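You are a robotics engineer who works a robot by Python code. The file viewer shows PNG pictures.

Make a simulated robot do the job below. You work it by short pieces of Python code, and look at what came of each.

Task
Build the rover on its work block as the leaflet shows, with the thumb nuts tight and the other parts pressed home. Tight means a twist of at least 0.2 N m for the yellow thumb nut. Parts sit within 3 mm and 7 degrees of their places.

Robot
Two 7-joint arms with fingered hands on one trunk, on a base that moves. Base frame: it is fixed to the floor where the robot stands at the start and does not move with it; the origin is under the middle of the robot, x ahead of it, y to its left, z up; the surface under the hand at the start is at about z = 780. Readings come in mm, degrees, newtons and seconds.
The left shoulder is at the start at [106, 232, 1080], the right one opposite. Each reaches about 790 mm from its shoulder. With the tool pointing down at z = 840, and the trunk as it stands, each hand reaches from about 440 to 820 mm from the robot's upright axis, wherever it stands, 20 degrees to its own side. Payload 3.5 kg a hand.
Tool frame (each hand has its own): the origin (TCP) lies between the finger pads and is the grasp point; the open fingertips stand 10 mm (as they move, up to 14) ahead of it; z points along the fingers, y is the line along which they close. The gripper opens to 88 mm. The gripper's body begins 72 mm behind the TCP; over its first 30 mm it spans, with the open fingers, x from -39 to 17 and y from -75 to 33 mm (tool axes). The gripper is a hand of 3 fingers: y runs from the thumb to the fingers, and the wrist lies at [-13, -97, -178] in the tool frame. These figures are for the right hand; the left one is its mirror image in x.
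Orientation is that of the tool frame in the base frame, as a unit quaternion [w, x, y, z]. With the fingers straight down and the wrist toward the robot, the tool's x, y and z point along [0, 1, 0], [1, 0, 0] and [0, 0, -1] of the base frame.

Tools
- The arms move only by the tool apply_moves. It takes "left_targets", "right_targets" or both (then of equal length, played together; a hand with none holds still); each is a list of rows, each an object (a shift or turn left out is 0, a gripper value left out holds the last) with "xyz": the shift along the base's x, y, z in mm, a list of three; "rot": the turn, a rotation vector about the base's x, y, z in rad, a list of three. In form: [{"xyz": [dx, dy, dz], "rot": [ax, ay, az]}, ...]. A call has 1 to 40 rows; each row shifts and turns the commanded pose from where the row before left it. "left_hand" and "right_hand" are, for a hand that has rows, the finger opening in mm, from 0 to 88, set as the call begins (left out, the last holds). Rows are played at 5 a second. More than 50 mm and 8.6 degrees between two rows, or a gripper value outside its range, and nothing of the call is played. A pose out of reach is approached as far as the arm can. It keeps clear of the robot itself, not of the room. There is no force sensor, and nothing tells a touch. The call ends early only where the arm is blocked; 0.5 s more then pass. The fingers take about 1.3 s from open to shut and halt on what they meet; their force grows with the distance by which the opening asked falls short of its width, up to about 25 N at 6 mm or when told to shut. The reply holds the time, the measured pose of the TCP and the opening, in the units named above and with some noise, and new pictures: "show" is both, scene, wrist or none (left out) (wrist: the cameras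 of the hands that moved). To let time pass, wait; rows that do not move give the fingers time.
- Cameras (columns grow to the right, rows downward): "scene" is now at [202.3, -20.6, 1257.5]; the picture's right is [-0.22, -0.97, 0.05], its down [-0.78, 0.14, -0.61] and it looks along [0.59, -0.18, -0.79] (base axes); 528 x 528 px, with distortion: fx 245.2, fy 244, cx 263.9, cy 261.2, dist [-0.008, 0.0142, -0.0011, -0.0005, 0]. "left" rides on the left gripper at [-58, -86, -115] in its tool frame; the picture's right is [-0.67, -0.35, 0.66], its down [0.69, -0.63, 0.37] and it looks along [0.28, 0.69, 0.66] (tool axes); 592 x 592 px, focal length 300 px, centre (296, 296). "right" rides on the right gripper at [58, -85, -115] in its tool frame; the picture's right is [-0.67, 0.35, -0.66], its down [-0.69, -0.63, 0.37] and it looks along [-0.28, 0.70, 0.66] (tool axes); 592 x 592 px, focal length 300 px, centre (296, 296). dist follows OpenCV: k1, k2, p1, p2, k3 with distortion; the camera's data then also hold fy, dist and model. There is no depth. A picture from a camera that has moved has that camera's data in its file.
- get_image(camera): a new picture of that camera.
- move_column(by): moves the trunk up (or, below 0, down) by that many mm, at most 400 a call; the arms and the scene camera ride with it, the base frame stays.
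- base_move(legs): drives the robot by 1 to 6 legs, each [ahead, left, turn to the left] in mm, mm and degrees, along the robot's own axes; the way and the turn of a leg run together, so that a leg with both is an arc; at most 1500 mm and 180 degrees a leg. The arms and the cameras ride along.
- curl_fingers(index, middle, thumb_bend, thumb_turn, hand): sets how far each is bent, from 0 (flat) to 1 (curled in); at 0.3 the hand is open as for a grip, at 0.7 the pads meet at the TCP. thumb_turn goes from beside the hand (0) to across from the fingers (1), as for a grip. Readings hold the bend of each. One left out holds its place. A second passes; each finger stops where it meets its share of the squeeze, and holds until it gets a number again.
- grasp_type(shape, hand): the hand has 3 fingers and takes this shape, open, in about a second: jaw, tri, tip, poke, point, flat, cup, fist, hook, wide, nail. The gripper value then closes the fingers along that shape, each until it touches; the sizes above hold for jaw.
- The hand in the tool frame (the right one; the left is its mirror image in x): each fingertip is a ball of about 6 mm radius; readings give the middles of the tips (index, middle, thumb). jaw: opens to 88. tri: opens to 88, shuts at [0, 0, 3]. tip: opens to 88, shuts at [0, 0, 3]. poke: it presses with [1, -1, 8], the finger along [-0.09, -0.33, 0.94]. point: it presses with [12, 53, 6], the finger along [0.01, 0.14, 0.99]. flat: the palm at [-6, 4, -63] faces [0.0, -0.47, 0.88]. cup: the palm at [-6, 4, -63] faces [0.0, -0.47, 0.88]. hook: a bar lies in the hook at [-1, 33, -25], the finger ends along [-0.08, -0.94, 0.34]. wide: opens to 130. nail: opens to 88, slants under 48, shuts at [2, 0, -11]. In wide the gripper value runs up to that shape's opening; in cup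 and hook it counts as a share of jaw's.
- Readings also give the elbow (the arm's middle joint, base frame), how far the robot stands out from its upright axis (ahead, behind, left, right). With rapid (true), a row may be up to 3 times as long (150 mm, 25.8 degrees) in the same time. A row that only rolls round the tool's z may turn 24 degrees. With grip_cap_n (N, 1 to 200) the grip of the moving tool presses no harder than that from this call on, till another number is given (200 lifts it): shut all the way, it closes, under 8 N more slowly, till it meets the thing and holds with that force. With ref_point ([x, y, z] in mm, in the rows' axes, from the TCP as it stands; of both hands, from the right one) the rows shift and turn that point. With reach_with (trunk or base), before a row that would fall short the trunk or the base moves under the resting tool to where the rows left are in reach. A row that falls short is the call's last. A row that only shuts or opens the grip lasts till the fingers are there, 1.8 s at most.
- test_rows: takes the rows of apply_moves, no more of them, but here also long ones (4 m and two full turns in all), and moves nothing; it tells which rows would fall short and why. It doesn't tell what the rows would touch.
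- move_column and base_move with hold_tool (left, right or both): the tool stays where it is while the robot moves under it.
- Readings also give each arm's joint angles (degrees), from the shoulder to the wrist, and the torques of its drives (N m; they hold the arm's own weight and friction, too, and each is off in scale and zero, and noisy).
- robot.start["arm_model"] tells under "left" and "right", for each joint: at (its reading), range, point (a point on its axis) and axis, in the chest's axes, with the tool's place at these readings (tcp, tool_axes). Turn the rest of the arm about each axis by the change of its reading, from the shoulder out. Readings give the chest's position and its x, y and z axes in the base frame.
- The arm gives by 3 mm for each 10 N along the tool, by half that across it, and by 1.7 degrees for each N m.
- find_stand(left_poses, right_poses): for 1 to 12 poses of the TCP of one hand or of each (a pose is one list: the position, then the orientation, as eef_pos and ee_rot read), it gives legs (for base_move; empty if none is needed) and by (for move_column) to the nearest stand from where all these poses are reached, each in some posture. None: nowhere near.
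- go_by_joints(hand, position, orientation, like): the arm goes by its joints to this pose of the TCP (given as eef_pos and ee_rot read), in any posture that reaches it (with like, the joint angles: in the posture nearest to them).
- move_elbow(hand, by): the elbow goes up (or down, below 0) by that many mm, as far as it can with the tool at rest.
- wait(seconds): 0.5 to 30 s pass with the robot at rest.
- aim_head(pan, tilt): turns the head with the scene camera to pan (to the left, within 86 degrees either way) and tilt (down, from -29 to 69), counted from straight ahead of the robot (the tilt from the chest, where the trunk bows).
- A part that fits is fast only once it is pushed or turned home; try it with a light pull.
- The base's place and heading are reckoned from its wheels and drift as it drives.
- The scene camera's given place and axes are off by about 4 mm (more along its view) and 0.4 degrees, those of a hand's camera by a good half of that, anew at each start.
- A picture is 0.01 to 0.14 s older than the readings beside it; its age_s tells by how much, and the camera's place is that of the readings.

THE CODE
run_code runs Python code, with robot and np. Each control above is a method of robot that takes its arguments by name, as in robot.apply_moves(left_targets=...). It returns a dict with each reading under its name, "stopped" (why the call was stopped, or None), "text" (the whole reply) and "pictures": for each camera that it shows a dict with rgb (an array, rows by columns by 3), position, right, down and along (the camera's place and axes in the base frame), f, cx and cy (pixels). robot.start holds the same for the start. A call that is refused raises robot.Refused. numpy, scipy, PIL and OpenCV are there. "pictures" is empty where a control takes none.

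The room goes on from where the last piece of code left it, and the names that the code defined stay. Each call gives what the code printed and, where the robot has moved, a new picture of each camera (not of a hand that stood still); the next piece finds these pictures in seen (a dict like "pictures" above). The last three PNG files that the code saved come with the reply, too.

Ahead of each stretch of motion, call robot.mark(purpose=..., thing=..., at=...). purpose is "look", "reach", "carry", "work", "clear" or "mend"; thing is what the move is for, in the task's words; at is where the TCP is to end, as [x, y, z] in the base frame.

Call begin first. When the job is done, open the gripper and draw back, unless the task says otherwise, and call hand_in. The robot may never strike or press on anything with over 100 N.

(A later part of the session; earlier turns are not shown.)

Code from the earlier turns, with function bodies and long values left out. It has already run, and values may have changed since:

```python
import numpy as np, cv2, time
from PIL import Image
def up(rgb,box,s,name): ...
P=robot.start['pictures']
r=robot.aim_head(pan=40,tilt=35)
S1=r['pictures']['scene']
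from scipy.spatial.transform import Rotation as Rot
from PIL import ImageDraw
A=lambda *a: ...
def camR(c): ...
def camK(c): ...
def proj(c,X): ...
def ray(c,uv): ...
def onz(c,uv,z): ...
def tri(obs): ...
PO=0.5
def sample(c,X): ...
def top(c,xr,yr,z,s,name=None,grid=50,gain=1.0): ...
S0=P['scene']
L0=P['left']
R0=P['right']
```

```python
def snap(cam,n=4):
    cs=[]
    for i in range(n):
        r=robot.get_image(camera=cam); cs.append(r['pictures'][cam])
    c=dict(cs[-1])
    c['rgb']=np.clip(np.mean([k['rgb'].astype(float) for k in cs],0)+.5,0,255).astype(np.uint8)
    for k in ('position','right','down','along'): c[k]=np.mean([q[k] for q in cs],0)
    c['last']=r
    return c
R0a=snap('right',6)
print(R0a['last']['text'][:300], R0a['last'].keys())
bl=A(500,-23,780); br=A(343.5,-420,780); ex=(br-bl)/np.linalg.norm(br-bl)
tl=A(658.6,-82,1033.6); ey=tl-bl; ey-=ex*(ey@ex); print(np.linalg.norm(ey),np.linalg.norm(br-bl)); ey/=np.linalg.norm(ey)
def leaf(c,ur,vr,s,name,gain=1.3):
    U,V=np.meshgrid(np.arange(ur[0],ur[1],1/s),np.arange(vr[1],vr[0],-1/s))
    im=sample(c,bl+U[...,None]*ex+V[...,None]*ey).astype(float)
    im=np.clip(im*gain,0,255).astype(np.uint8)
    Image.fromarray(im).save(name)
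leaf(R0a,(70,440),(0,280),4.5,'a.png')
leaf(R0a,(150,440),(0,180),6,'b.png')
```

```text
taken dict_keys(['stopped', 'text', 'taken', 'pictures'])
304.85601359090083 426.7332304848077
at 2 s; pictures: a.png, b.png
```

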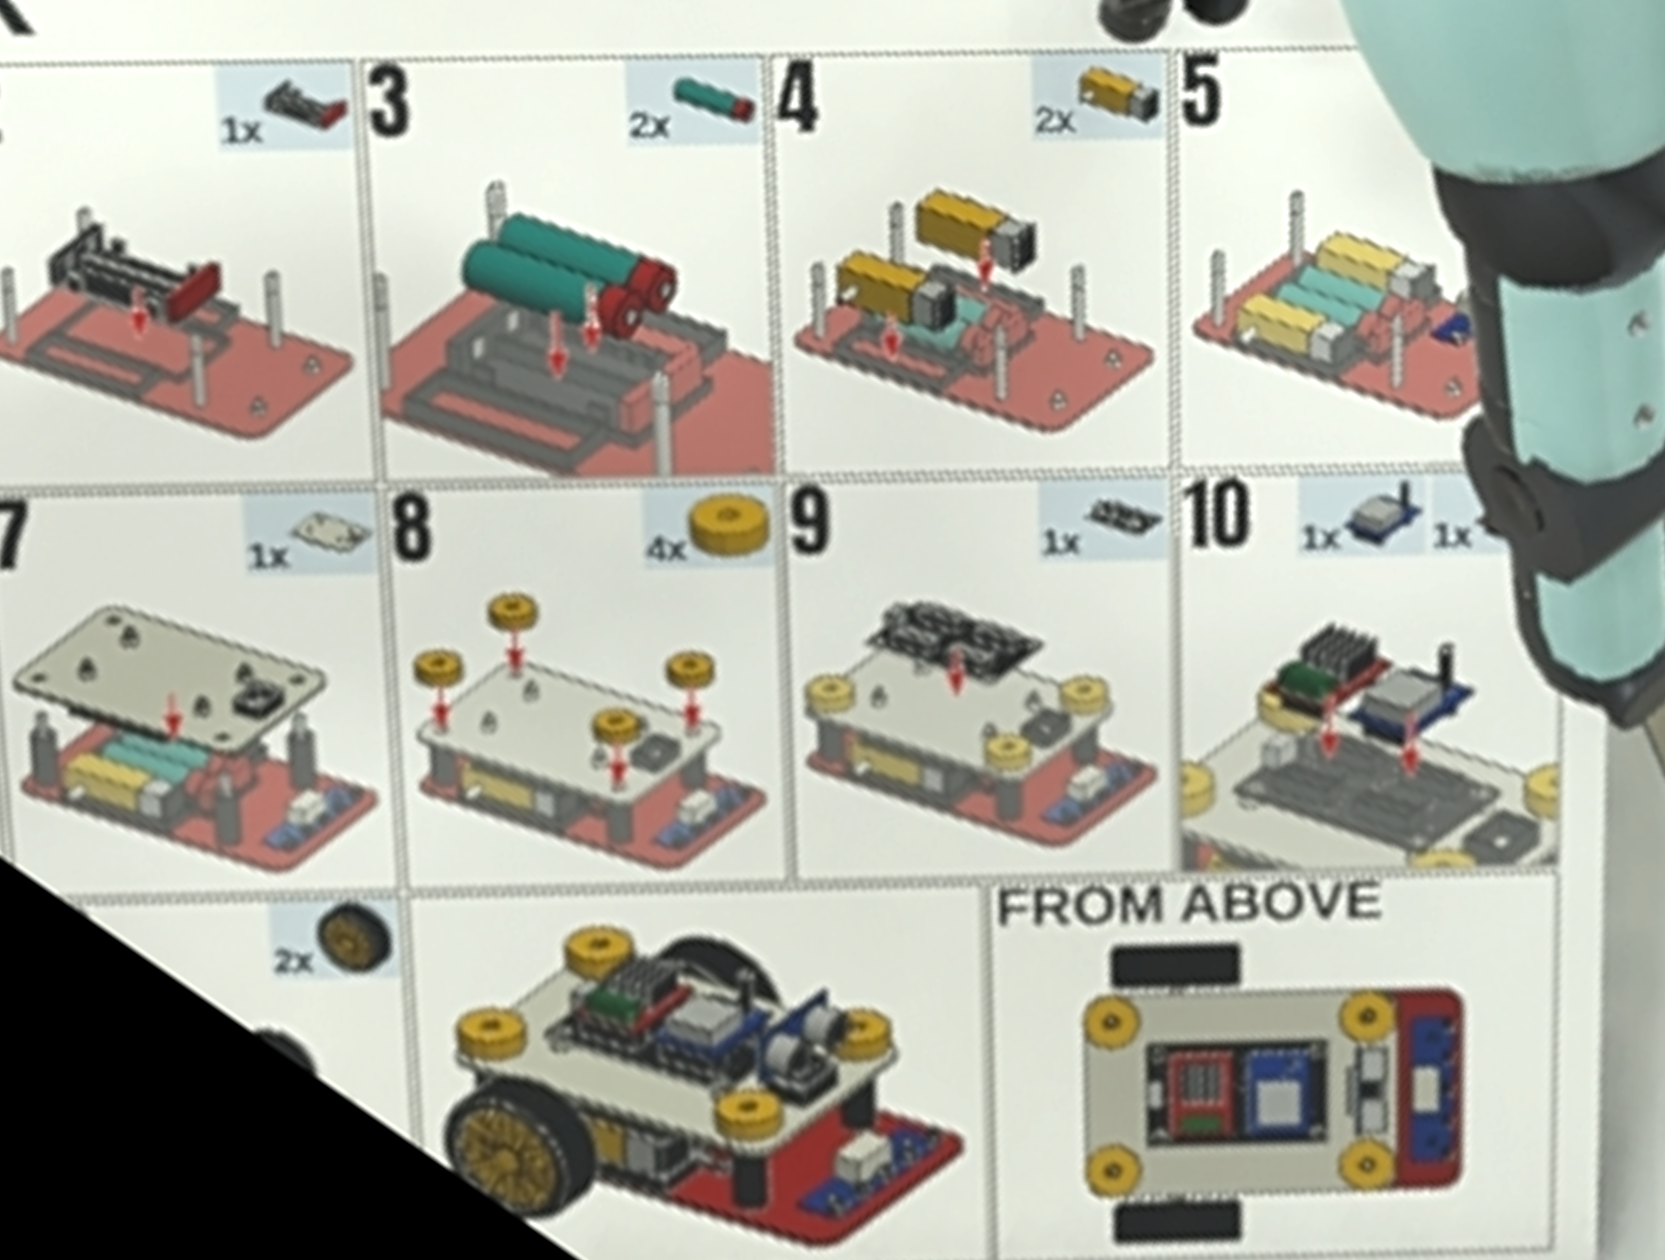

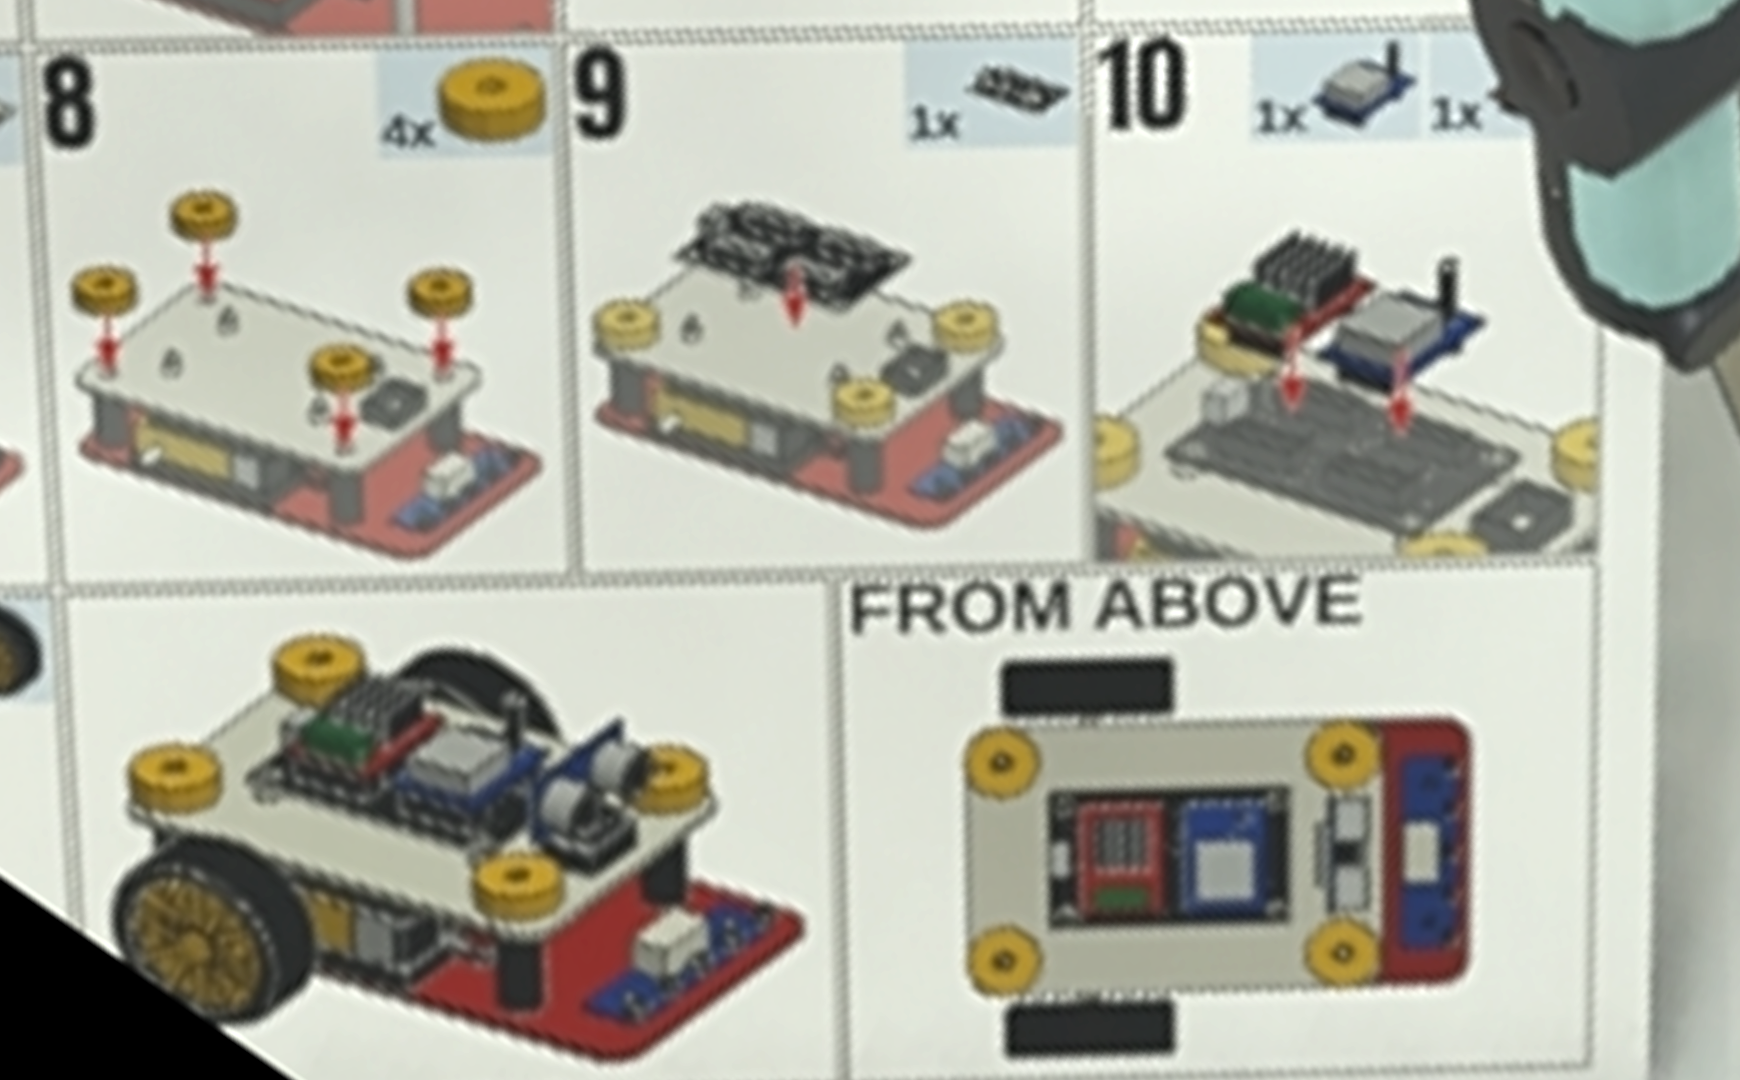

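```python
def q2R(q): return Rot.from_quat([q[1],q[2],q[3],q[0]]).as_matrix()
def R2q(R):
    q=Rot.from_matrix(R).as_quat(); return [float(q[3]),float(q[0]),float(q[1]),float(q[2])]
Rz=lambda a: Rot.from_euler('z',a,degrees=True).as_matrix()
Ry=lambda a: Rot.from_euler('y',a,degrees=True).as_matrix()
Rx=lambda a: Rot.from_euler('x',a,degrees=True).as_matrix()
RD=np.array([[0,1,0],[1,0,0],[0,0,-1.]])
def down(yaw,pitch=0,roll=0):
    # yaw: heading of tool y; pitch>0: fingers lean forward (along heading); roll about heading
    return Rz(yaw)@Ry(-pitch)@Rx(roll)@RD
G={'st':robot.start,'cmd':{}}
def meas(h):
    s=G['st']; return A(s[h+'_eef_pos']),q2R(s[h+'_ee_rot'])
def sync(h=None):
    for k in ([h] if h else ['left','right']): G['cmd'][k]=meas(k)
sync()
def ang(Ra,Rb): return np.degrees(np.linalg.norm(Rot.from_matrix(Rb@Ra.T).as_rotvec()))
def path(p0,R0_,wps,v=40,w=7.5,blend=25,ease=True,nrows=None):
    # wps: list of (pos,R); returns list of poses, corners rounded
    Ps=[A(p0)];Rs=[R0_]
    for p,R in wps:
        Ps.append(Ps[-1] if p is None else A(p)); Rs.append(Rs[-1] if R is None else R)
    DP=[Ps[0]];DQ=[Rot.from_matrix(Rs[0]).as_quat()]
    for i in range(len(Ps)-1):
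        L=max(np.linalg.norm(Ps[i+1]-Ps[i])/v,ang(Rs[i],Rs[i+1])/w)
        n=max(1,int(np.ceil(L*40))); rv=Rot.from_matrix(Rs[i+1]@Rs[i].T).as_rotvec()
        for k in range(1,n+1):
            DP.append(Ps[i]+(Ps[i+1]-Ps[i])*k/n)
            q=(Rot.from_rotvec(rv*k/n)*Rot.from_matrix(Rs[i])).as_quat()
            DQ.append(q if q@DQ[-1]>0 else -q)
    DP=np.array(DP);DQ=np.array(DQ);N=len(DP)-1
    if len(wps)>1 and blend>0:
        b=int(blend/v*40)
        for D in (DP,DQ):
            D0=D.copy()
            for i in range(N+1):
                k=min(b,i,N-i); D[i]=D0[i-k:i+k+1].mean(0)
    L=N/40.
    n=max(1,int(np.ceil(L+(1.5 if (ease and L>1) else 0))))
    if nrows: n=max(n,nrows)
    wts=np.ones(n)
    if ease and n>=3:
        wts[0]=wts[-1]=0.45
        if n>=5: wts[1]=wts[-2]=0.8
    s=np.cumsum(wts)/wts.sum()*N
    out=[]
    for t in s:
        i=min(int(t),N-1);f=t-i
        q=DQ[i]*(1-f)+DQ[i+1]*f
        out.append((DP[i]*(1-f)+DP[i+1]*f,Rot.from_quat(q/np.linalg.norm(q)).as_matrix()))
    return out
def torows(p,R,poses):
    rows=[]
    for p1,R1 in poses:
        rows.append({'xyz':[float(x) for x in p1-p],'rot':[float(x) for x in Rot.from_matrix(R1@R.T).as_rotvec()]});p,R=p1,R1
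    return rows
def test(h,wps,**kw):
    p,R=G['cmd'][h]; rows=torows(p,R,[(A(a),b) for a,b in wps])
    r=robot.test_rows(**{h+'_targets':rows},**kw); return r['text']
def ypr(R):
    e=Rot.from_matrix(R@RD.T).as_euler('ZYX',degrees=True); return A(e[0],-e[1],e[2])
def rep(h):
    s=G['st'];p,R=meas(h);pc,Rc=G['cmd'][h]
    print(f"t={s['t']} {h} p={p} ypr={ypr(R)} err={p-pc} rerr={np.degrees(Rot.from_matrix(R@Rc.T).as_rotvec())} w={s[h+'_gripper_width']} q={s[h+'_joint angles']} stop={s['stopped']}")
LOG=[]
def play(poses,grip={},quiet=False,**kw):
    n=max(len(v) for v in poses.values())
    for i0 in range(0,n,40):
        args={};new={}
        for h,ps in poses.items():
            ps=(list(ps)+[ps[-1]]*(n-len(ps)))[i0:i0+40]
            args[h+'_targets']=torows(*G['cmd'][h],ps); new[h]=ps[-1]
            if grip.get(h) is not None and i0==0: args[h+'_hand']=float(grip[h])
        r=robot.apply_moves(**args,**kw); G['st']=r; LOG.append(r)
        G['cmd'].update(new)
        if r['stopped']:
            print('STOPPED',r['stopped']); print(r['text']); break
    if not quiet:
        for h in poses: rep(h)
    return r
def go(h,wps,grip=None,v=40,w=7.5,blend=25,ease=True,nrows=None,hold=0,quiet=False,**kw):
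    ps=path(*G['cmd'][h],wps,v,w,blend,ease,nrows); ps+= [ps[-1]]*hold
    return play({h:ps},{h:grip},quiet=quiet,**kw)
print(test('right',[((440,-390,1125),down(0)),((620,-440,1130),down(0))]))
```

```text
every row is in reach
right fingertips at the last pose, as now bent (base frame): [[669.0, -435.0, 1130.0], [670.0, -449.0, 1129.0], [570.0, -440.0, 1131.0]]
at 2 s; pictures: scene
```

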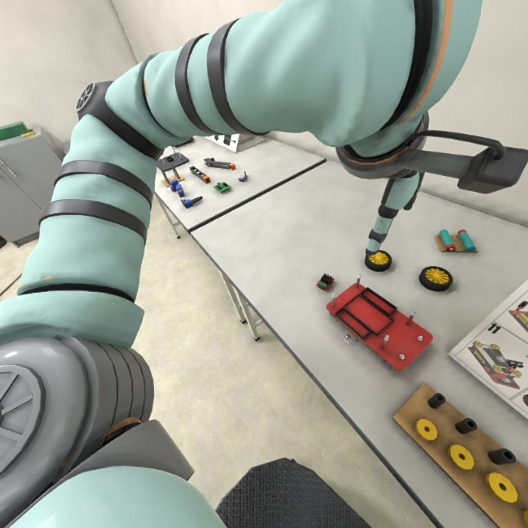

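```python
robot.mark(purpose="look",thing="the parts behind the leaflet",at=[640,-440,1125])
r=go('right',[((450,-385,1120),down(0)),((640,-440,1125),down(0))])
R1=snap('right',3)
top(R1,(450,1000),(-700,50),780,2,'a.png',gain=1.3)
print(r['text'])
```

```text
t=3.9 right p=[ 641.4 -439.1 1125.2] ypr=[ 0.16 -0.49  0.32] err=[1.4 0.9 0.2] rerr=[0.32 0.49 0.16] w=87.7 q=[93.4, 70.2, -27.4, 59.0, 105.8, -114.9, 42.1] stop=None
t: 3.9
left_eef_pos: [451.7, 119.1, 1057.3]
left_ee_rot: [-0.001, 0.707, 0.707, 0.001]
left_gripper_width: 87.7
left_shape: jaw
left_bend: [0.3, 0.3, 0.3, 0.97]
left_fingertips: [[-5.0, 48.8, 2.3], [9.1, 49.3, 2.9], [0.0, -49.9, 0.3]]
left_joint angles: [114.2, 68.9, -61.6, 128.6, 122.1, -116.3, 124.2]
left_joint torques: [10.61, 2.81, 4.11, -2.95, -0.34, 0.0, 0.04]
left_elbow: [318.5, 412.2, 1190.4]
right_eef_pos: [641.4, -439.1, 1125.2]
right_ee_rot: [-0.005, 0.706, 0.708, -0.001]
right_gripper_width: 87.7
right_shape: jaw
right_bend: [0.3, 0.3, 0.3, 0.97]
right_fingertips: [[4.8, 48.7, 1.8], [-9.3, 50.3, 2.8], [0.0, -50.3, 0.6]]
right_joint angles: [93.4, 70.2, -27.4, 59.0, 105.8, -114.9, 42.1]
right_joint torques: [14.24, 3.58, 3.54, 1.69, 0.04, 0.26, -0.02]
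right_elbow: [314.5, -446.7, 1126.0]
right joints allow a turn about the tool's z of: [90.0, -30.0]
trunk travel left (down, up): [-150.0, 305.0]
robot x, y, heading: [-2.5, -1.3, 0.1]
stands out: [706.0, 233.0, 477.0, 524.0]
chest position: [47.2, -0.6, 1068.0]
chest axes: [[0.9695, 0.0001, -0.245], [0.0, 1.0, 0.0006], [0.245, -0.0005, 0.9695]]
head pan, tilt: [40.0, 35.1]
at 4 s; pictures: scene, right, a.png
```

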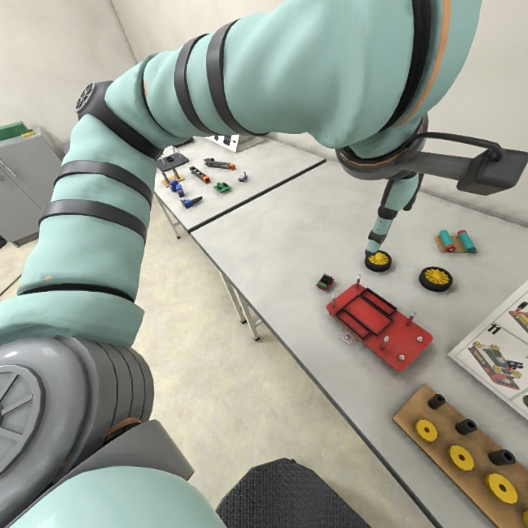

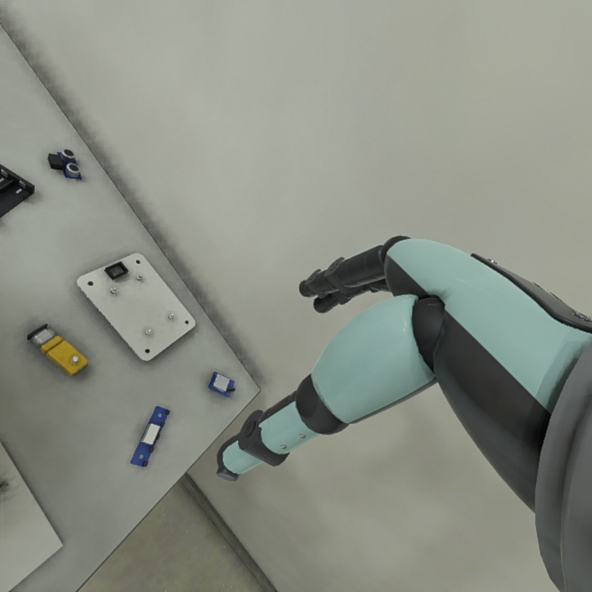

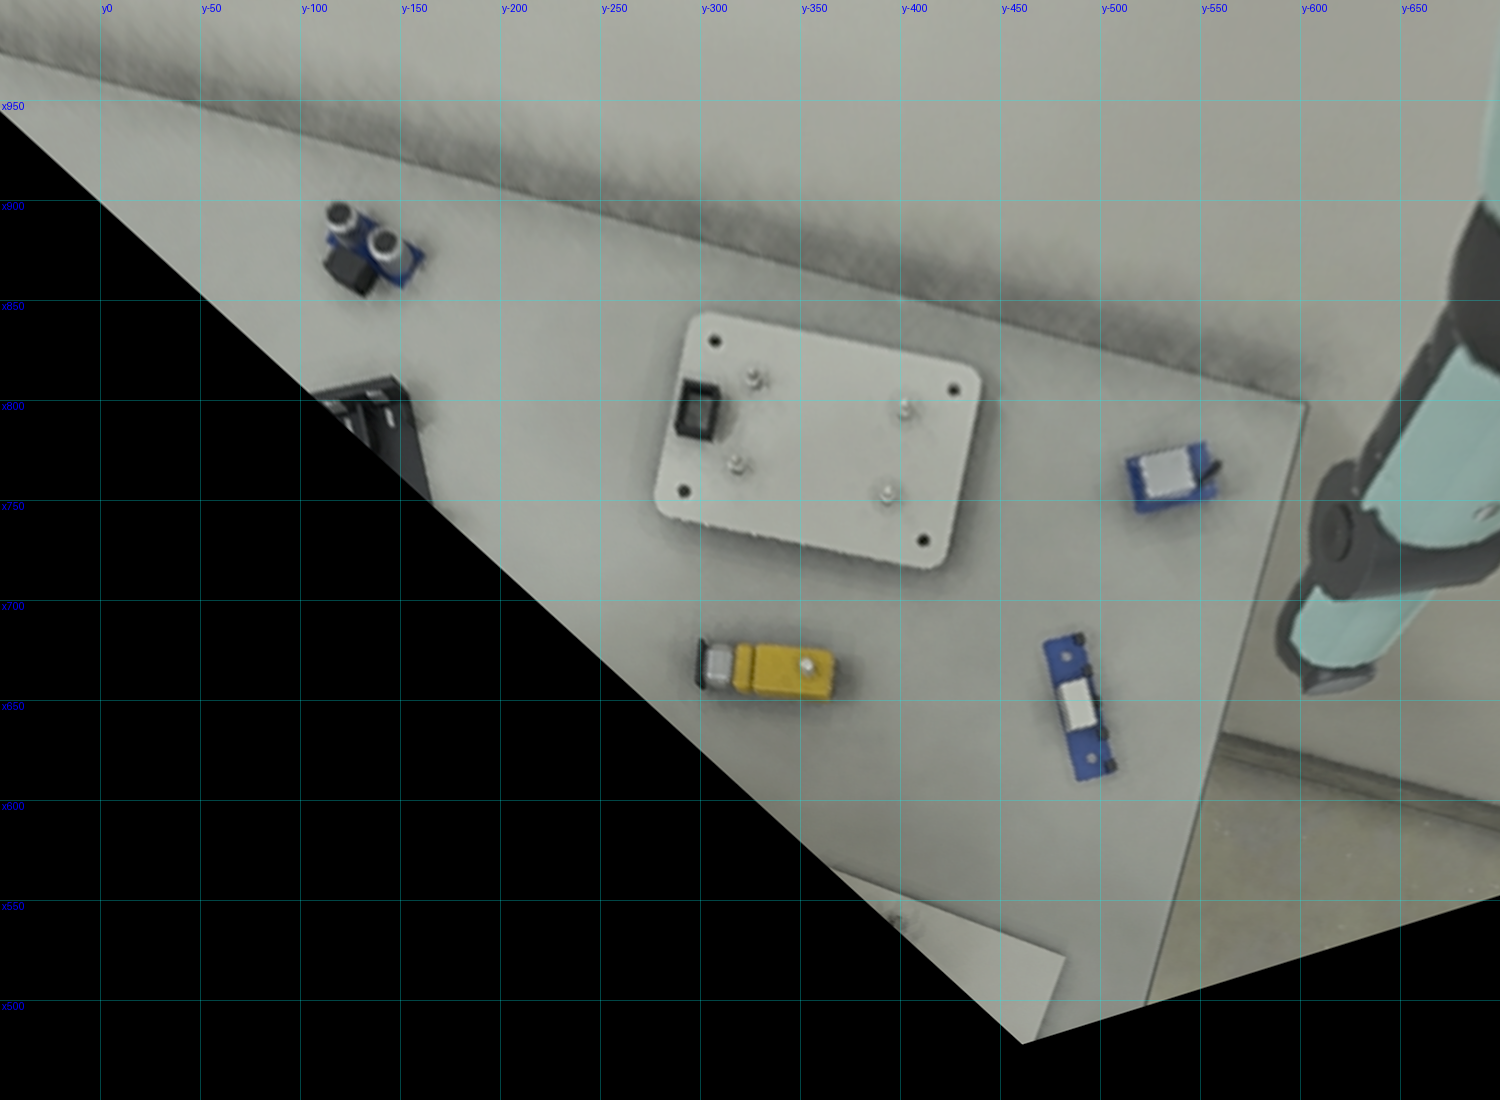

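```python
AM=robot.start['arm_model']
def rod(a,t):
    K=np.array([[0,-a[2],a[1]],[a[2],0,-a[0]],[-a[1],a[0],0]]);return np.eye(3)+np.sin(t)*K+(1-np.cos(t))*K@K
MOD={}
for h in ('left','right'):
    m=AM[h]; ax=A(m['axis']); ax/=np.linalg.norm(ax,axis=1)[:,None]
    u,s,vt=np.linalg.svd(A(m['tool_axes']).T)
    MOD[h]=dict(at=A(m['at']),rg=A(m['range']),pt=A(m['point']),ax=ax,tcp=A(m['tcp']),R=u@vt)
def fk(h,q):
    m=MOD[h];R=np.eye(3);t=np.zeros(3);pts=[];axs=[]
    for i in range(7):
        pts.append(R@m['pt'][i]+t);axs.append(R@m['ax'][i])
        Ri=rod(m['ax'][i],np.radians(q[i]-m['at'][i]))
        t=t+R@(m['pt'][i]-Ri@m['pt'][i]);R=R@Ri
    return R@m['tcp']+t,R@m['R'],np.array(pts),np.array(axs)
def chest(s=None):
    s=s or G['st']; u,_,vt=np.linalg.svd(A(s['chest axes']).T); return A(s['chest position']),u@vt
CH0=(A(49,1,1067.5),Ry(14.17))
def chest_at(x,y,hd,ch=None):
    ch=ch or CH0
    return A(x,y,0)+Rz(hd)@ch[0],Rz(hd)@ch[1]
def ik(h,p,R,q0,ch,iters=60,marg=3,qref=None,kn=0.0):
    cp,cR=ch;pt=cR.T@(A(p)-cp);Rt=cR.T@R;q=A(q0).copy();lo=MOD[h]['rg'][:,0]+marg;hi=MOD[h]['rg'][:,1]-marg
    for it in range(iters):
        pp,RR,pts,axs=fk(h,q)
        e=np.r_[(pt-pp)/200,Rot.from_matrix(Rt@RR.T).as_rotvec()]
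        if np.linalg.norm(e)<1e-3 and (kn==0 or it>8): break
        J=np.vstack([np.cross(axs,pp-pts).T/200,axs.T])
        n=np.linalg.norm(e); ee=e*min(1,0.4/max(n,1e-9))
        free=np.ones(7,bool)
        for _ in range(3):
            Jf=J*free; Ji=Jf.T@np.linalg.inv(Jf@Jf.T+1e-3*np.eye(6)); dq=Ji@ee
            if kn and it<8:
                mid=(lo+hi)/2; z=-((q-mid)/((hi-lo)/2))**3
                dq+=(np.eye(7)-Ji@Jf)@(kn*z*free)
            bad=((q<=lo+1e-6)&(dq<0))|((q>=hi-1e-6)&(dq>0))
            if not (bad&free).any(): break
            free&=~bad
        q=np.clip(q+np.degrees(dq),lo,hi)
    pp,RR,pts,axs=fk(h,q)
    ok=np.linalg.norm(pt-pp)<1.5 and ang(RR,Rt)<0.7
    return q,ok,pts@cR.T+cp
for h in ('left','right'):
    p,R,pts,_=fk(h,G['st'][h+'_joint angles']);cp,cR=chest()
    print(cp+cR@p,meas(h)[0],ang(cR@R,meas(h)[1])); print(pts@cR.T+cp)
print(S1['position'])
# overlay guess of the arm's bulk
im=Image.fromarray(S1['rgb']).resize((1056,1056),Image.BICUBIC);d=ImageDraw.Draw(im)
def sph(d,c,X,r,s=2,col='red'):
    v=X-c['position'];D=np.linalg.norm(v);v/=D;a=np.cross(v,[0,0,1]);a/=np.linalg.norm(a);b=np.cross(v,a)
    t=np.linspace(0,2*np.pi,40);rr=r*np.sqrt(1-(r/D)**2)
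    pts=X-v*r*r/D+rr*(np.cos(t)[:,None]*a+np.sin(t)[:,None]*b)
    d.line([tuple(x) for x in proj(c,pts)*s],fill=col)
p,R,pts,_=fk('left',robot.start['left_joint angles']);cp,cR=chest(robot.start);W=pts@cR.T+cp
for X,rr in [(W[5],55),(W[3],50),((W[3]+W[5])/2,45),((W[3]+W[1])/2,45),(W[6],40),(L0['position'].copy(),22)]: sph(d,S1,X.copy(),rr)
im.save('a.png')
a=Image.fromarray(S0['rgb']).crop((100,400,400,528)).resize((1200,512),Image.BICUBIC);b=Image.fromarray(S1['rgb']).crop((150,400,450,528)).resize((1200,512),Image.BICUBIC)
Image.fromarray((255*(np.vstack([a,b])/255.)**0.6).astype(np.uint8)).save('b.png')
print('wall foot',onz(R1,(181,480),0),onz(R1,(262,590),0))
```

```text
[ 448.72  119.94 1059.52] [ 451.7  119.1 1057.3] 0.14080663852265707
[[  82.71  173.2  1059.64]
 [ 106.82  232.28 1081.28]
 [ 166.71  293.21 1110.45]
 [ 322.4   414.3  1190.34]
 [ 348.59  325.44 1215.21]
 [ 351.56  132.37 1237.23]
 [ 384.74  132.43 1193.38]]
[ 637.95 -438.3  1129.21] [ 641.4 -439.1 1125.2] 0.2507955649457358
[[  82.76 -172.9  1059.64]
 [ 106.86 -233.98 1074.4 ]
 [ 165.4  -301.97 1084.99]
 [ 316.39 -445.24 1129.42]
 [ 394.5  -465.42 1181.42]
 [ 541.82 -451.95 1307.39]
 [ 574.83 -451.62 1263.31]]
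[ 187.8   56.3 1266.9]
wall foot [ 738.26 -862.81    0.  ] [  592.64 -1371.2      0.  ]
at 4 s; pictures: a.png, b.png
```

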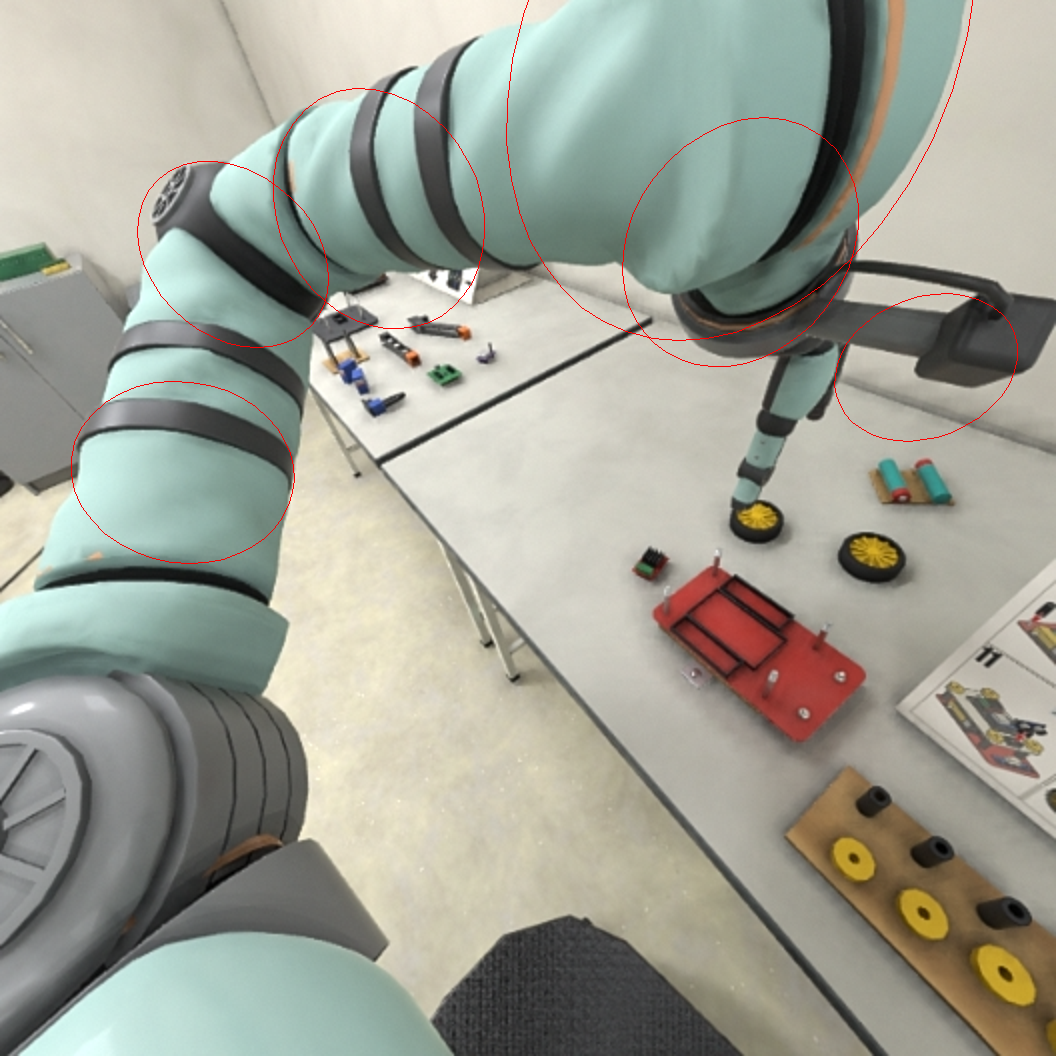

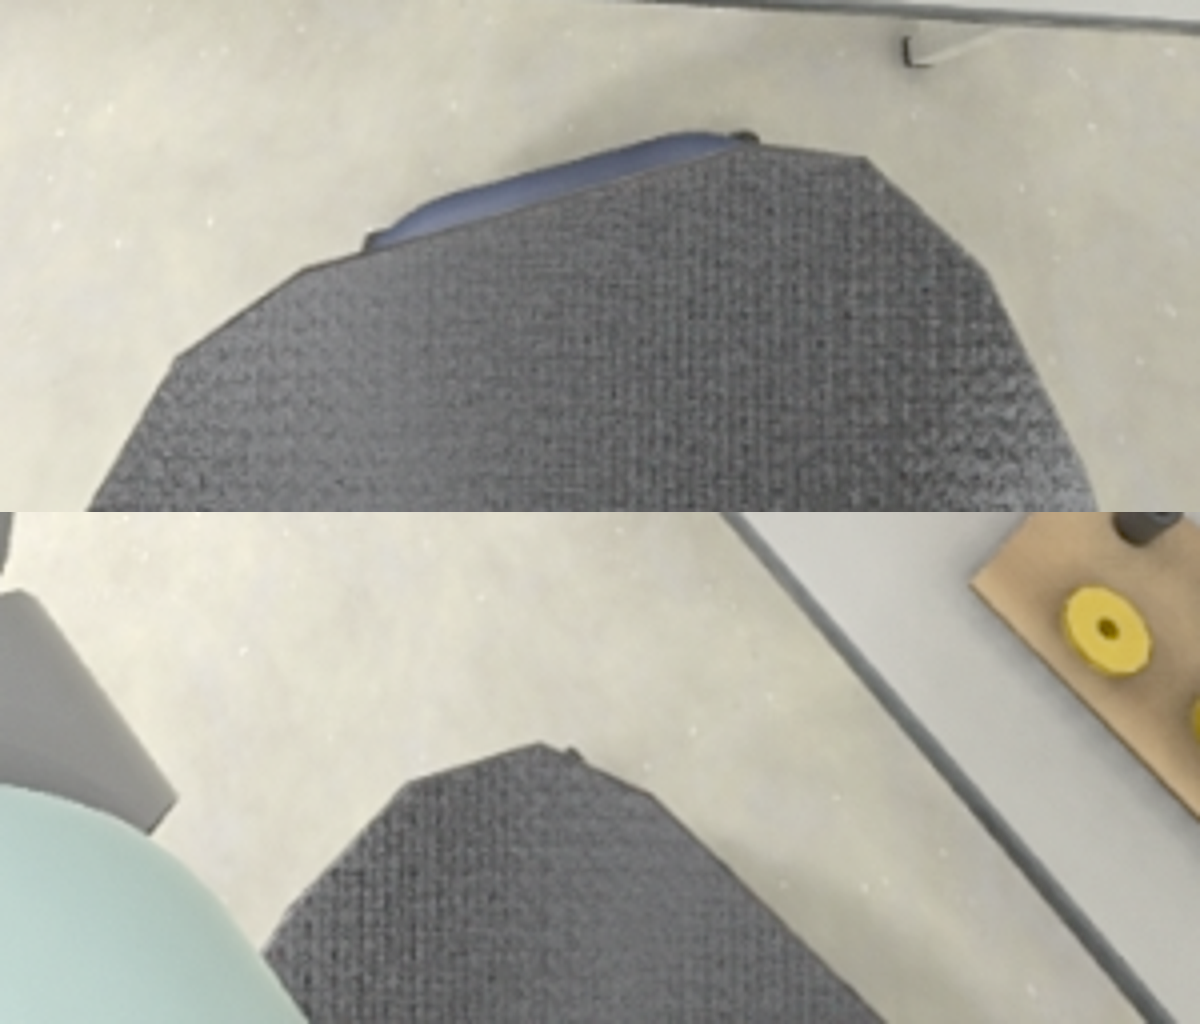

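```python
a0=[(144.5,489),(176,467.5),(285,437.5),(316,439.5),(347,467),(193,459)];a1=[(223,499),(252,467.5),(285,458),(313,471),(293,460)]
for x in a0:
    for y in a1:
        X,e=tri([(S0,x),(S1,y)])
        if max(e)<4: print(x,y,X,e)
TO=A(798,-603,0);TH=-15.2
def b2t(p): return Rz(-TH)@(A(p)-TO)
def t2b(p): return Rz(TH)@A(p)+TO
for uv in [(328,415),(82,402),(50,400)]: print('leg',onz(S0,uv,0),b2t(onz(S0,uv,0)))
print('blue',[onz(S0,(240,440),z) for z in (100,300,500,700)])
L0a=snap('left',4)
top(L0a,(390,580),(-10,230),800,7,'a.png',grid=10)
print(tri([(S0,(203,292)),(L0a,(506.5,331.5))]),tri([(S0,(196.5,313)),(L0a,(538,379.5))]),tri([(S0,(124,269)),(L0a,(366,370.5))]),tri([(S0,(106,302.5)),(L0a,(383.5,433.5))]))
```

```text
(144.5, 489) (285, 458) [192.34 112.06 827.13] [0.5, 0.5]
(144.5, 489) (313, 471) [197.44  68.14 971.13] [3.2, 3.0]
(144.5, 489) (293, 460) [194.95  96.23 879.67] [2.2, 1.9]
(176, 467.5) (285, 458) [201.28 165.41 410.7 ] [1.8, 1.6]
(176, 467.5) (313, 471) [204.48  74.54 826.  ] [0.8, 0.8]
(176, 467.5) (293, 460) [204.03 127.57 583.92] [0.2, 0.2]
(193, 459) (285, 458) [ 216.73  293.42 -599.95] [1.6, 1.5]
(193, 459) (313, 471) [210.76  81.56 654.97] [0.9, 0.9]
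(193, 459) (293, 460) [216.24 182.82  53.91] [0.1, 0.1]
leg [ 239.32 -390.76    0.  ] [-594.79   58.33    0.  ]
leg [518.71 644.3    0.  ] [-596.55 1130.44    0.  ]
leg [556.44 773.42   0.  ] [-593.99 1264.94    0.  ]
blue [array([233.16,   0.54, 100.  ]), array([227.83,  -3.11, 300.  ]), array([222.5 ,  -6.76, 500.  ]), array([217.17, -10.42, 700.  ])]
(array([492.46,  26.1 , 782.47]), [0.9, 1.7]) (array([436.2 ,  41.42, 798.37]), [1.3, 2.7]) (array([521.68, 161.21, 864.07]), [1.4, 2.0]) (array([461.83, 187.98, 850.92]), [0.5, 0.7])
at 4 s; pictures: a.png
```

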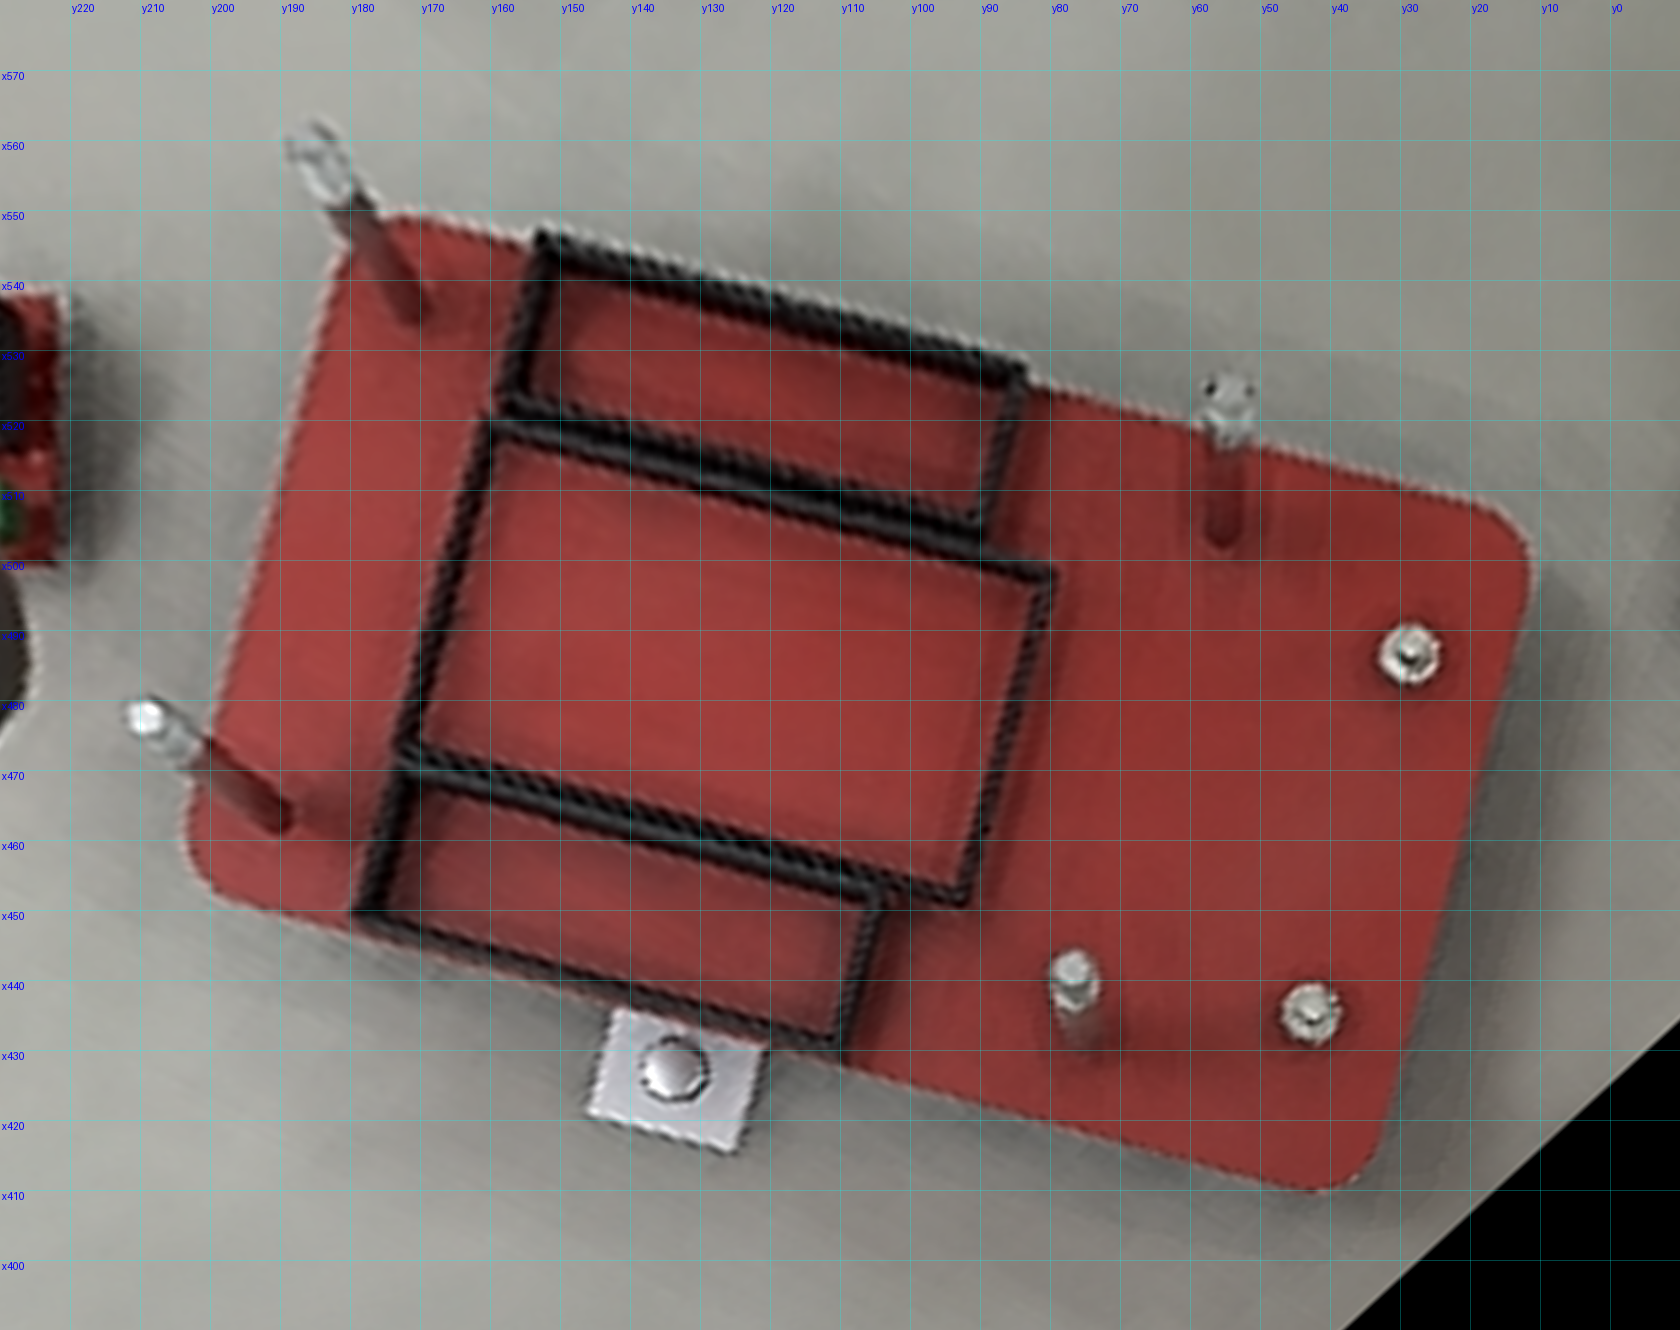

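```python
def sweep(h,p,ch,q0,y0,fn=down,step=10):
    q,ok,_=ik(h,p,fn(y0),q0,ch,kn=0.3)
    if not ok: return None
    res=[]
    for sg in (-1,1):
        qq=q;y=y0
        while abs(y-y0)<250:
            q2,ok,_=ik(h,p,fn(y+sg*step),qq,ch,iters=25,kn=0.15)
            if not ok or np.abs(q2-qq).max()>45: break
            qq=q2;y+=sg*step
        res.append(y)
    return res
t0=time.time()
qL=A(robot.start['left_joint angles']);qR=A(robot.start['right_joint angles'])
qLm=A(60,90,-30,100,110,-60,50)
for x in (350,450,550,650,720):
    print(x,[ (y,sweep('left',(x,y,820),CH0,qLm,-20 if y<300 else 10)) for y in (-150,0,150,300,450)])
print(time.time()-t0)
print(ik('left',(520,100,820),down(0),qLm,CH0,kn=0.3)[0],ik('left',(520,100,820),down(0),qL,CH0,kn=0.3)[0])
```

```text
350 [(-150, [-200, 50]), (0, [-270, 20]), (150, None), (300, None), (450, [-240, 70])]
450 [(-150, [-170, 60]), (0, [-180, 70]), (150, [-270, 20]), (300, [-240, 50]), (450, [-110, 80])]
550 [(-150, [-110, 50]), (0, [-170, 80]), (150, [-160, 80]), (300, [-140, 80]), (450, [-130, 110])]
650 [(-150, [-60, 0]), (0, [-90, 60]), (150, [-110, 100]), (300, [-90, 110]), (450, [-50, 110])]
720 [(-150, None), (0, [-50, 20]), (150, [-60, 60]), (300, [-50, 80]), (450, [-20, 70])]
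4.654261112213135
[  74.11   50.16  -63.13  119.06   72.07 -106.16  115.23] [ 81.54  52.89 -72.09 119.26  72.14 -99.68 117.95]
at 4 s; pictures: none, as the robot has not moved
```

```python
def handsph(h,p,R):
    m=1 if h=='right' else -1
    L=[((0,0,0),8),((0,25,-35),22),((0,-25,-35),20),((-5,10,-75),30),((-10,-35,-90),38),((-13,-64,-134),45),((62*m*m,-96,-126),24),((30,-85,-130),18)]
    return [(p+R@(A(c)*A(m,1,1)),r) for c,r in L]
def armsph(W):
    S=[(W[5],57),(W[3],52)]
    S+=[(W[3]+(W[5]-W[3])*t,45) for t in (.2,.4,.6,.8)]+[(W[1]+(W[3]-W[1])*t,47) for t in (.3,.55,.8)]
    return S
OFF=np.zeros(3)
def dleaf(X):
    d=X-OFF-bl;a=np.clip(d@ex,0,428);b=np.clip(d@ey,0,307);return np.linalg.norm(d-a*ex-b*ey)-4
def clear(h,p,R,W):
    S=handsph(h,A(p),R)+(armsph(W) if W is not None else [])
    return A(min(dleaf(c)-r for c,r in S),min(5-b2t(c-OFF)[0]-r for c,r in S),min(c[2]-780-r for c,r in S[1:]))
def evalstand(h,x,y,hd,poses,q0=None,ch0=None):
    ch=chest_at(x,y,hd,ch0);q=qLm if q0 is None else q0;out=[]
    for p,R in poses:
        q,ok,W=ik(h,p,R,q,ch,kn=0.3)
        out.append((ok,q.round(),clear(h,p,R,W).round(),W[3].round()))
    return out
poses=[((775,-140,880),down(-78)),((775,-140,795),down(-78))]
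for v,hd in [(480,-55),(560,-55),(560,-70),(640,-60),(640,-75),(560,-45)]:
    c=t2b((-925,v,0));print(v,hd,c[:2])
    for o in evalstand('left',c[0],c[1],hd,poses): print('   ',o)
```

```text
480 -55 [ 31.21 102.73]
    (np.True_, array([ 55.,  73., -24.,  67., 111., -77.,  -3.]), array([ 24., 110., 113.]), array([ 585.,  176., 1018.]))
    (np.True_, array([ 47.,  64., -17.,  64., 102., -72., -10.]), array([ 63., 110.,  28.]), array([572., 168., 964.]))
560 -55 [ 52.19 179.93]
    (np.True_, array([ 66.,  63., -30.,  61., 103., -78.,   3.]), array([ 24., 110., 113.]), array([ 603.,  189., 1013.]))
    (np.True_, array([ 58.,  56., -24.,  57.,  95., -71.,  -5.]), array([ 63., 110.,  28.]), array([588., 182., 963.]))
560 -70 [ 52.19 179.93]
    (np.True_, array([ 32.,  90., -17.,  74., 118., -64.,  -1.]), array([ 24., 110., 113.]), array([ 613.,  200., 1058.]))
    (np.True_, array([ 27.,  76.,  -9.,  71., 106., -62.,  -5.]), array([ 63., 110.,  28.]), array([605., 194., 990.]))
640 -60 [ 73.16 257.14]
    (np.True_, array([ 69.,  61., -32.,  56.,  99., -76.,   6.]), array([ 24., 110., 113.]), array([ 618.,  199., 1016.]))
    (np.True_, array([ 62.,  53., -26.,  52.,  91., -69.,  -2.]), array([ 63., 110.,  28.]), array([603., 193., 968.]))
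640 -75 [ 73.16 257.14]
    (np.True_, array([ 38.,  87., -21.,  71., 113., -64.,   5.]), array([ 24., 110., 113.]), array([ 633.,  211., 1052.]))
    (np.True_, array([ 32.,  76., -14.,  67., 102., -61.,   1.]), array([ 63., 110.,  28.]), array([625., 206., 990.]))
560 -45 [ 52.19 179.93]
    (np.True_, array([ 81.,  44., -33.,  43.,  98., -80.,  -5.]), array([ 24., 110., 113.]), array([ 576.,  168., 1019.]))
    (np.True_, array([ 74.,  37., -25.,  37.,  88., -72., -15.]), array([ 63., 110.,  28.]), array([559., 156., 977.]))
at 4 s; pictures: none, as the robot has not moved
```

```python
def basepose():
    return A(G['st']['robot x, y, heading'])
def leg(b0,b1):
    th=np.radians(b1[2]-b0[2]); d=(Rz(-b0[2])@A(b1[0]-b0[0],b1[1]-b0[1],0))[:2]
    if abs(th)>1e-4:
        V=np.array([[np.sin(th),-(1-np.cos(th))],[1-np.cos(th),np.sin(th)]])/th; d=np.linalg.solve(V,d)
    return [float(d[0]),float(d[1]),float(np.degrees(th))]
def drive(stands,**kw):
    b=basepose();legs=[]
    for s in stands: legs.append(leg(b,s)); b=s
    r=robot.base_move(legs=legs,**kw); G['st']=r; LOG.append(r); sync()
    print('base',basepose(),'t',r['t'],'stop',r['stopped'],'out',r['stands out']); return r
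robot.mark(purpose="clear",thing="leaflet",at=[400,-350,1090])
go('right',[((520,-395,1120),down(0)),((400,-350,1090),down(0))])
robot.mark(purpose="reach",thing="battery holder",at=[775,-140,795])
r=drive([(48,170,-58)])
print(r['text'])
```

```text
t=6.8 right p=[ 402.  -350.2 1092.5] ypr=[ 0.   -0.    0.16] err=[ 2.  -0.2  2.5] rerr=[0.16 0.   0.  ] w=87.7 q=[67.7, 132.7, -29.0, 127.2, 135.0, -73.2, 53.6] stop=None
base [ 50.5 170.5 -56.9] t 9.9 stop None out [517.0, 234.0, 477.0, 561.0]
t: 9.9
left_eef_pos: [399.1, -142.5, 1055.2]
left_ee_rot: [-0.001, 0.959, 0.285, 0.0]
left_gripper_width: 87.7
left_shape: jaw
left_bend: [0.3, 0.3, 0.3, 0.97]
left_fingertips: [[-5.0, 48.8, 2.3], [9.1, 49.3, 2.9], [0.0, -49.9, 0.3]]
left_joint angles: [114.1, 68.8, -61.6, 128.2, 122.1, -116.3, 123.9]
left_joint torques: [11.2, 3.11, 4.2, -2.31, -0.3, -0.14, 0.13]
left_elbow: [572.6, 131.7, 1186.3]
right_eef_pos: [-22.7, -354.6, 1092.6]
right_ee_rot: [-0.002, 0.958, 0.286, 0.0]
right_gripper_width: 87.7
right_shape: jaw
right_bend: [0.3, 0.3, 0.3, 0.97]
right_fingertips: [[4.8, 48.7, 1.8], [-9.3, 50.3, 2.8], [0.0, -50.3, 0.6]]
right_joint angles: [67.7, 132.6, -29.0, 127.2, 135.0, -73.2, 53.6]
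right_joint torques: [3.07, 4.29, 3.92, -3.73, -0.08, 0.27, -0.06]
right_elbow: [-323.9, -125.4, 1230.0]
trunk travel left (down, up): [-150.0, 305.0]
robot x, y, heading: [50.5, 170.5, -56.9]
stands out: [517.0, 234.0, 477.0, 561.0]
chest position: [76.6, 132.7, 1067.2]
chest axes: [[0.5304, -0.8113, -0.2459], [0.8372, 0.5469, 0.0011], [0.1336, -0.2065, 0.9693]]
head pan, tilt: [40.0, 35.1]
at 10 s; pictures: scene, right, left
```

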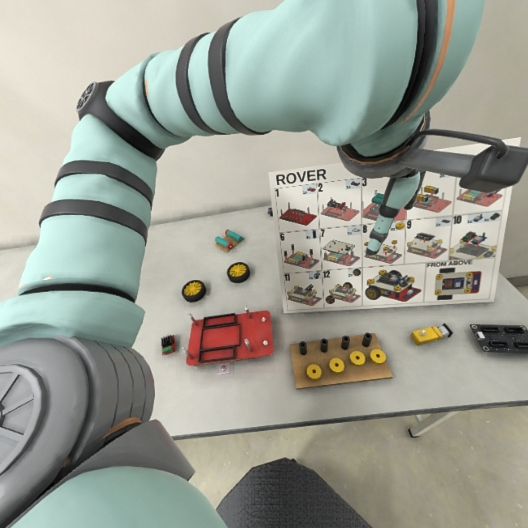

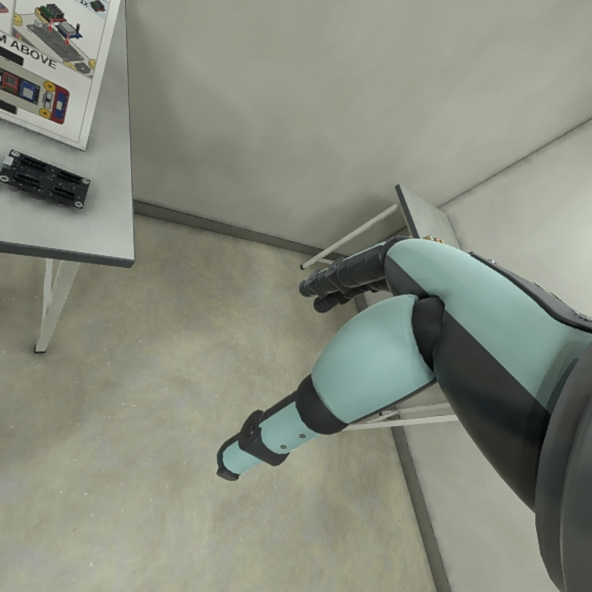

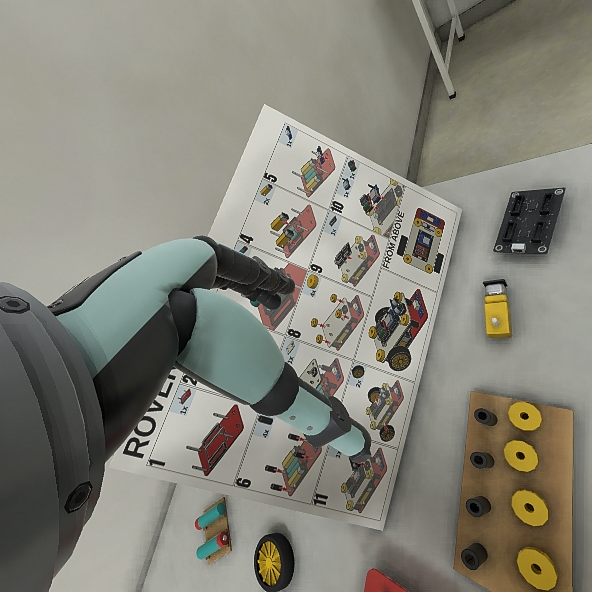

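```python
L1=snap('left',4);R2=snap('right',1);S2=snap('scene',3)
print('legs',b2t(onz(R2,(303,267),0)),b2t(onz(L1,(453,97),0)),b2t(onz(L1,(462,40),0)),'corner',b2t(onz(R2,(397,187),780)),b2t(onz(R2,(133,262),780)),b2t(onz(R2,(41,350),0)))
print('wall',[b2t(onz(R2,uv,0)) for uv in [(140,214),(290,250),(395,450),(430,570)]])
leaf(L1,(0,440),(0,290),4,'a.png',1.2)
top(L1,(240,520),(-450,60),785,3.2,'b.png',gain=1.3)
```

```text
legs [  -62.53 -1219.34     0.  ] [  -76.17 -1178.84     0.  ] [  -69.85 -1585.7      0.  ] corner [  -45.   -1102.66   780.  ] [-647.44   10.17  780.  ] [-580.88   64.34    0.  ]
wall [array([  27.31, -229.62,    0.  ]), array([   45.57, -1130.5 ,     0.  ]), array([-1276.43, -1707.21,     0.  ]), array([-1909.15, -1734.82,     0.  ])]
at 10 s; pictures: a.png, b.png
```

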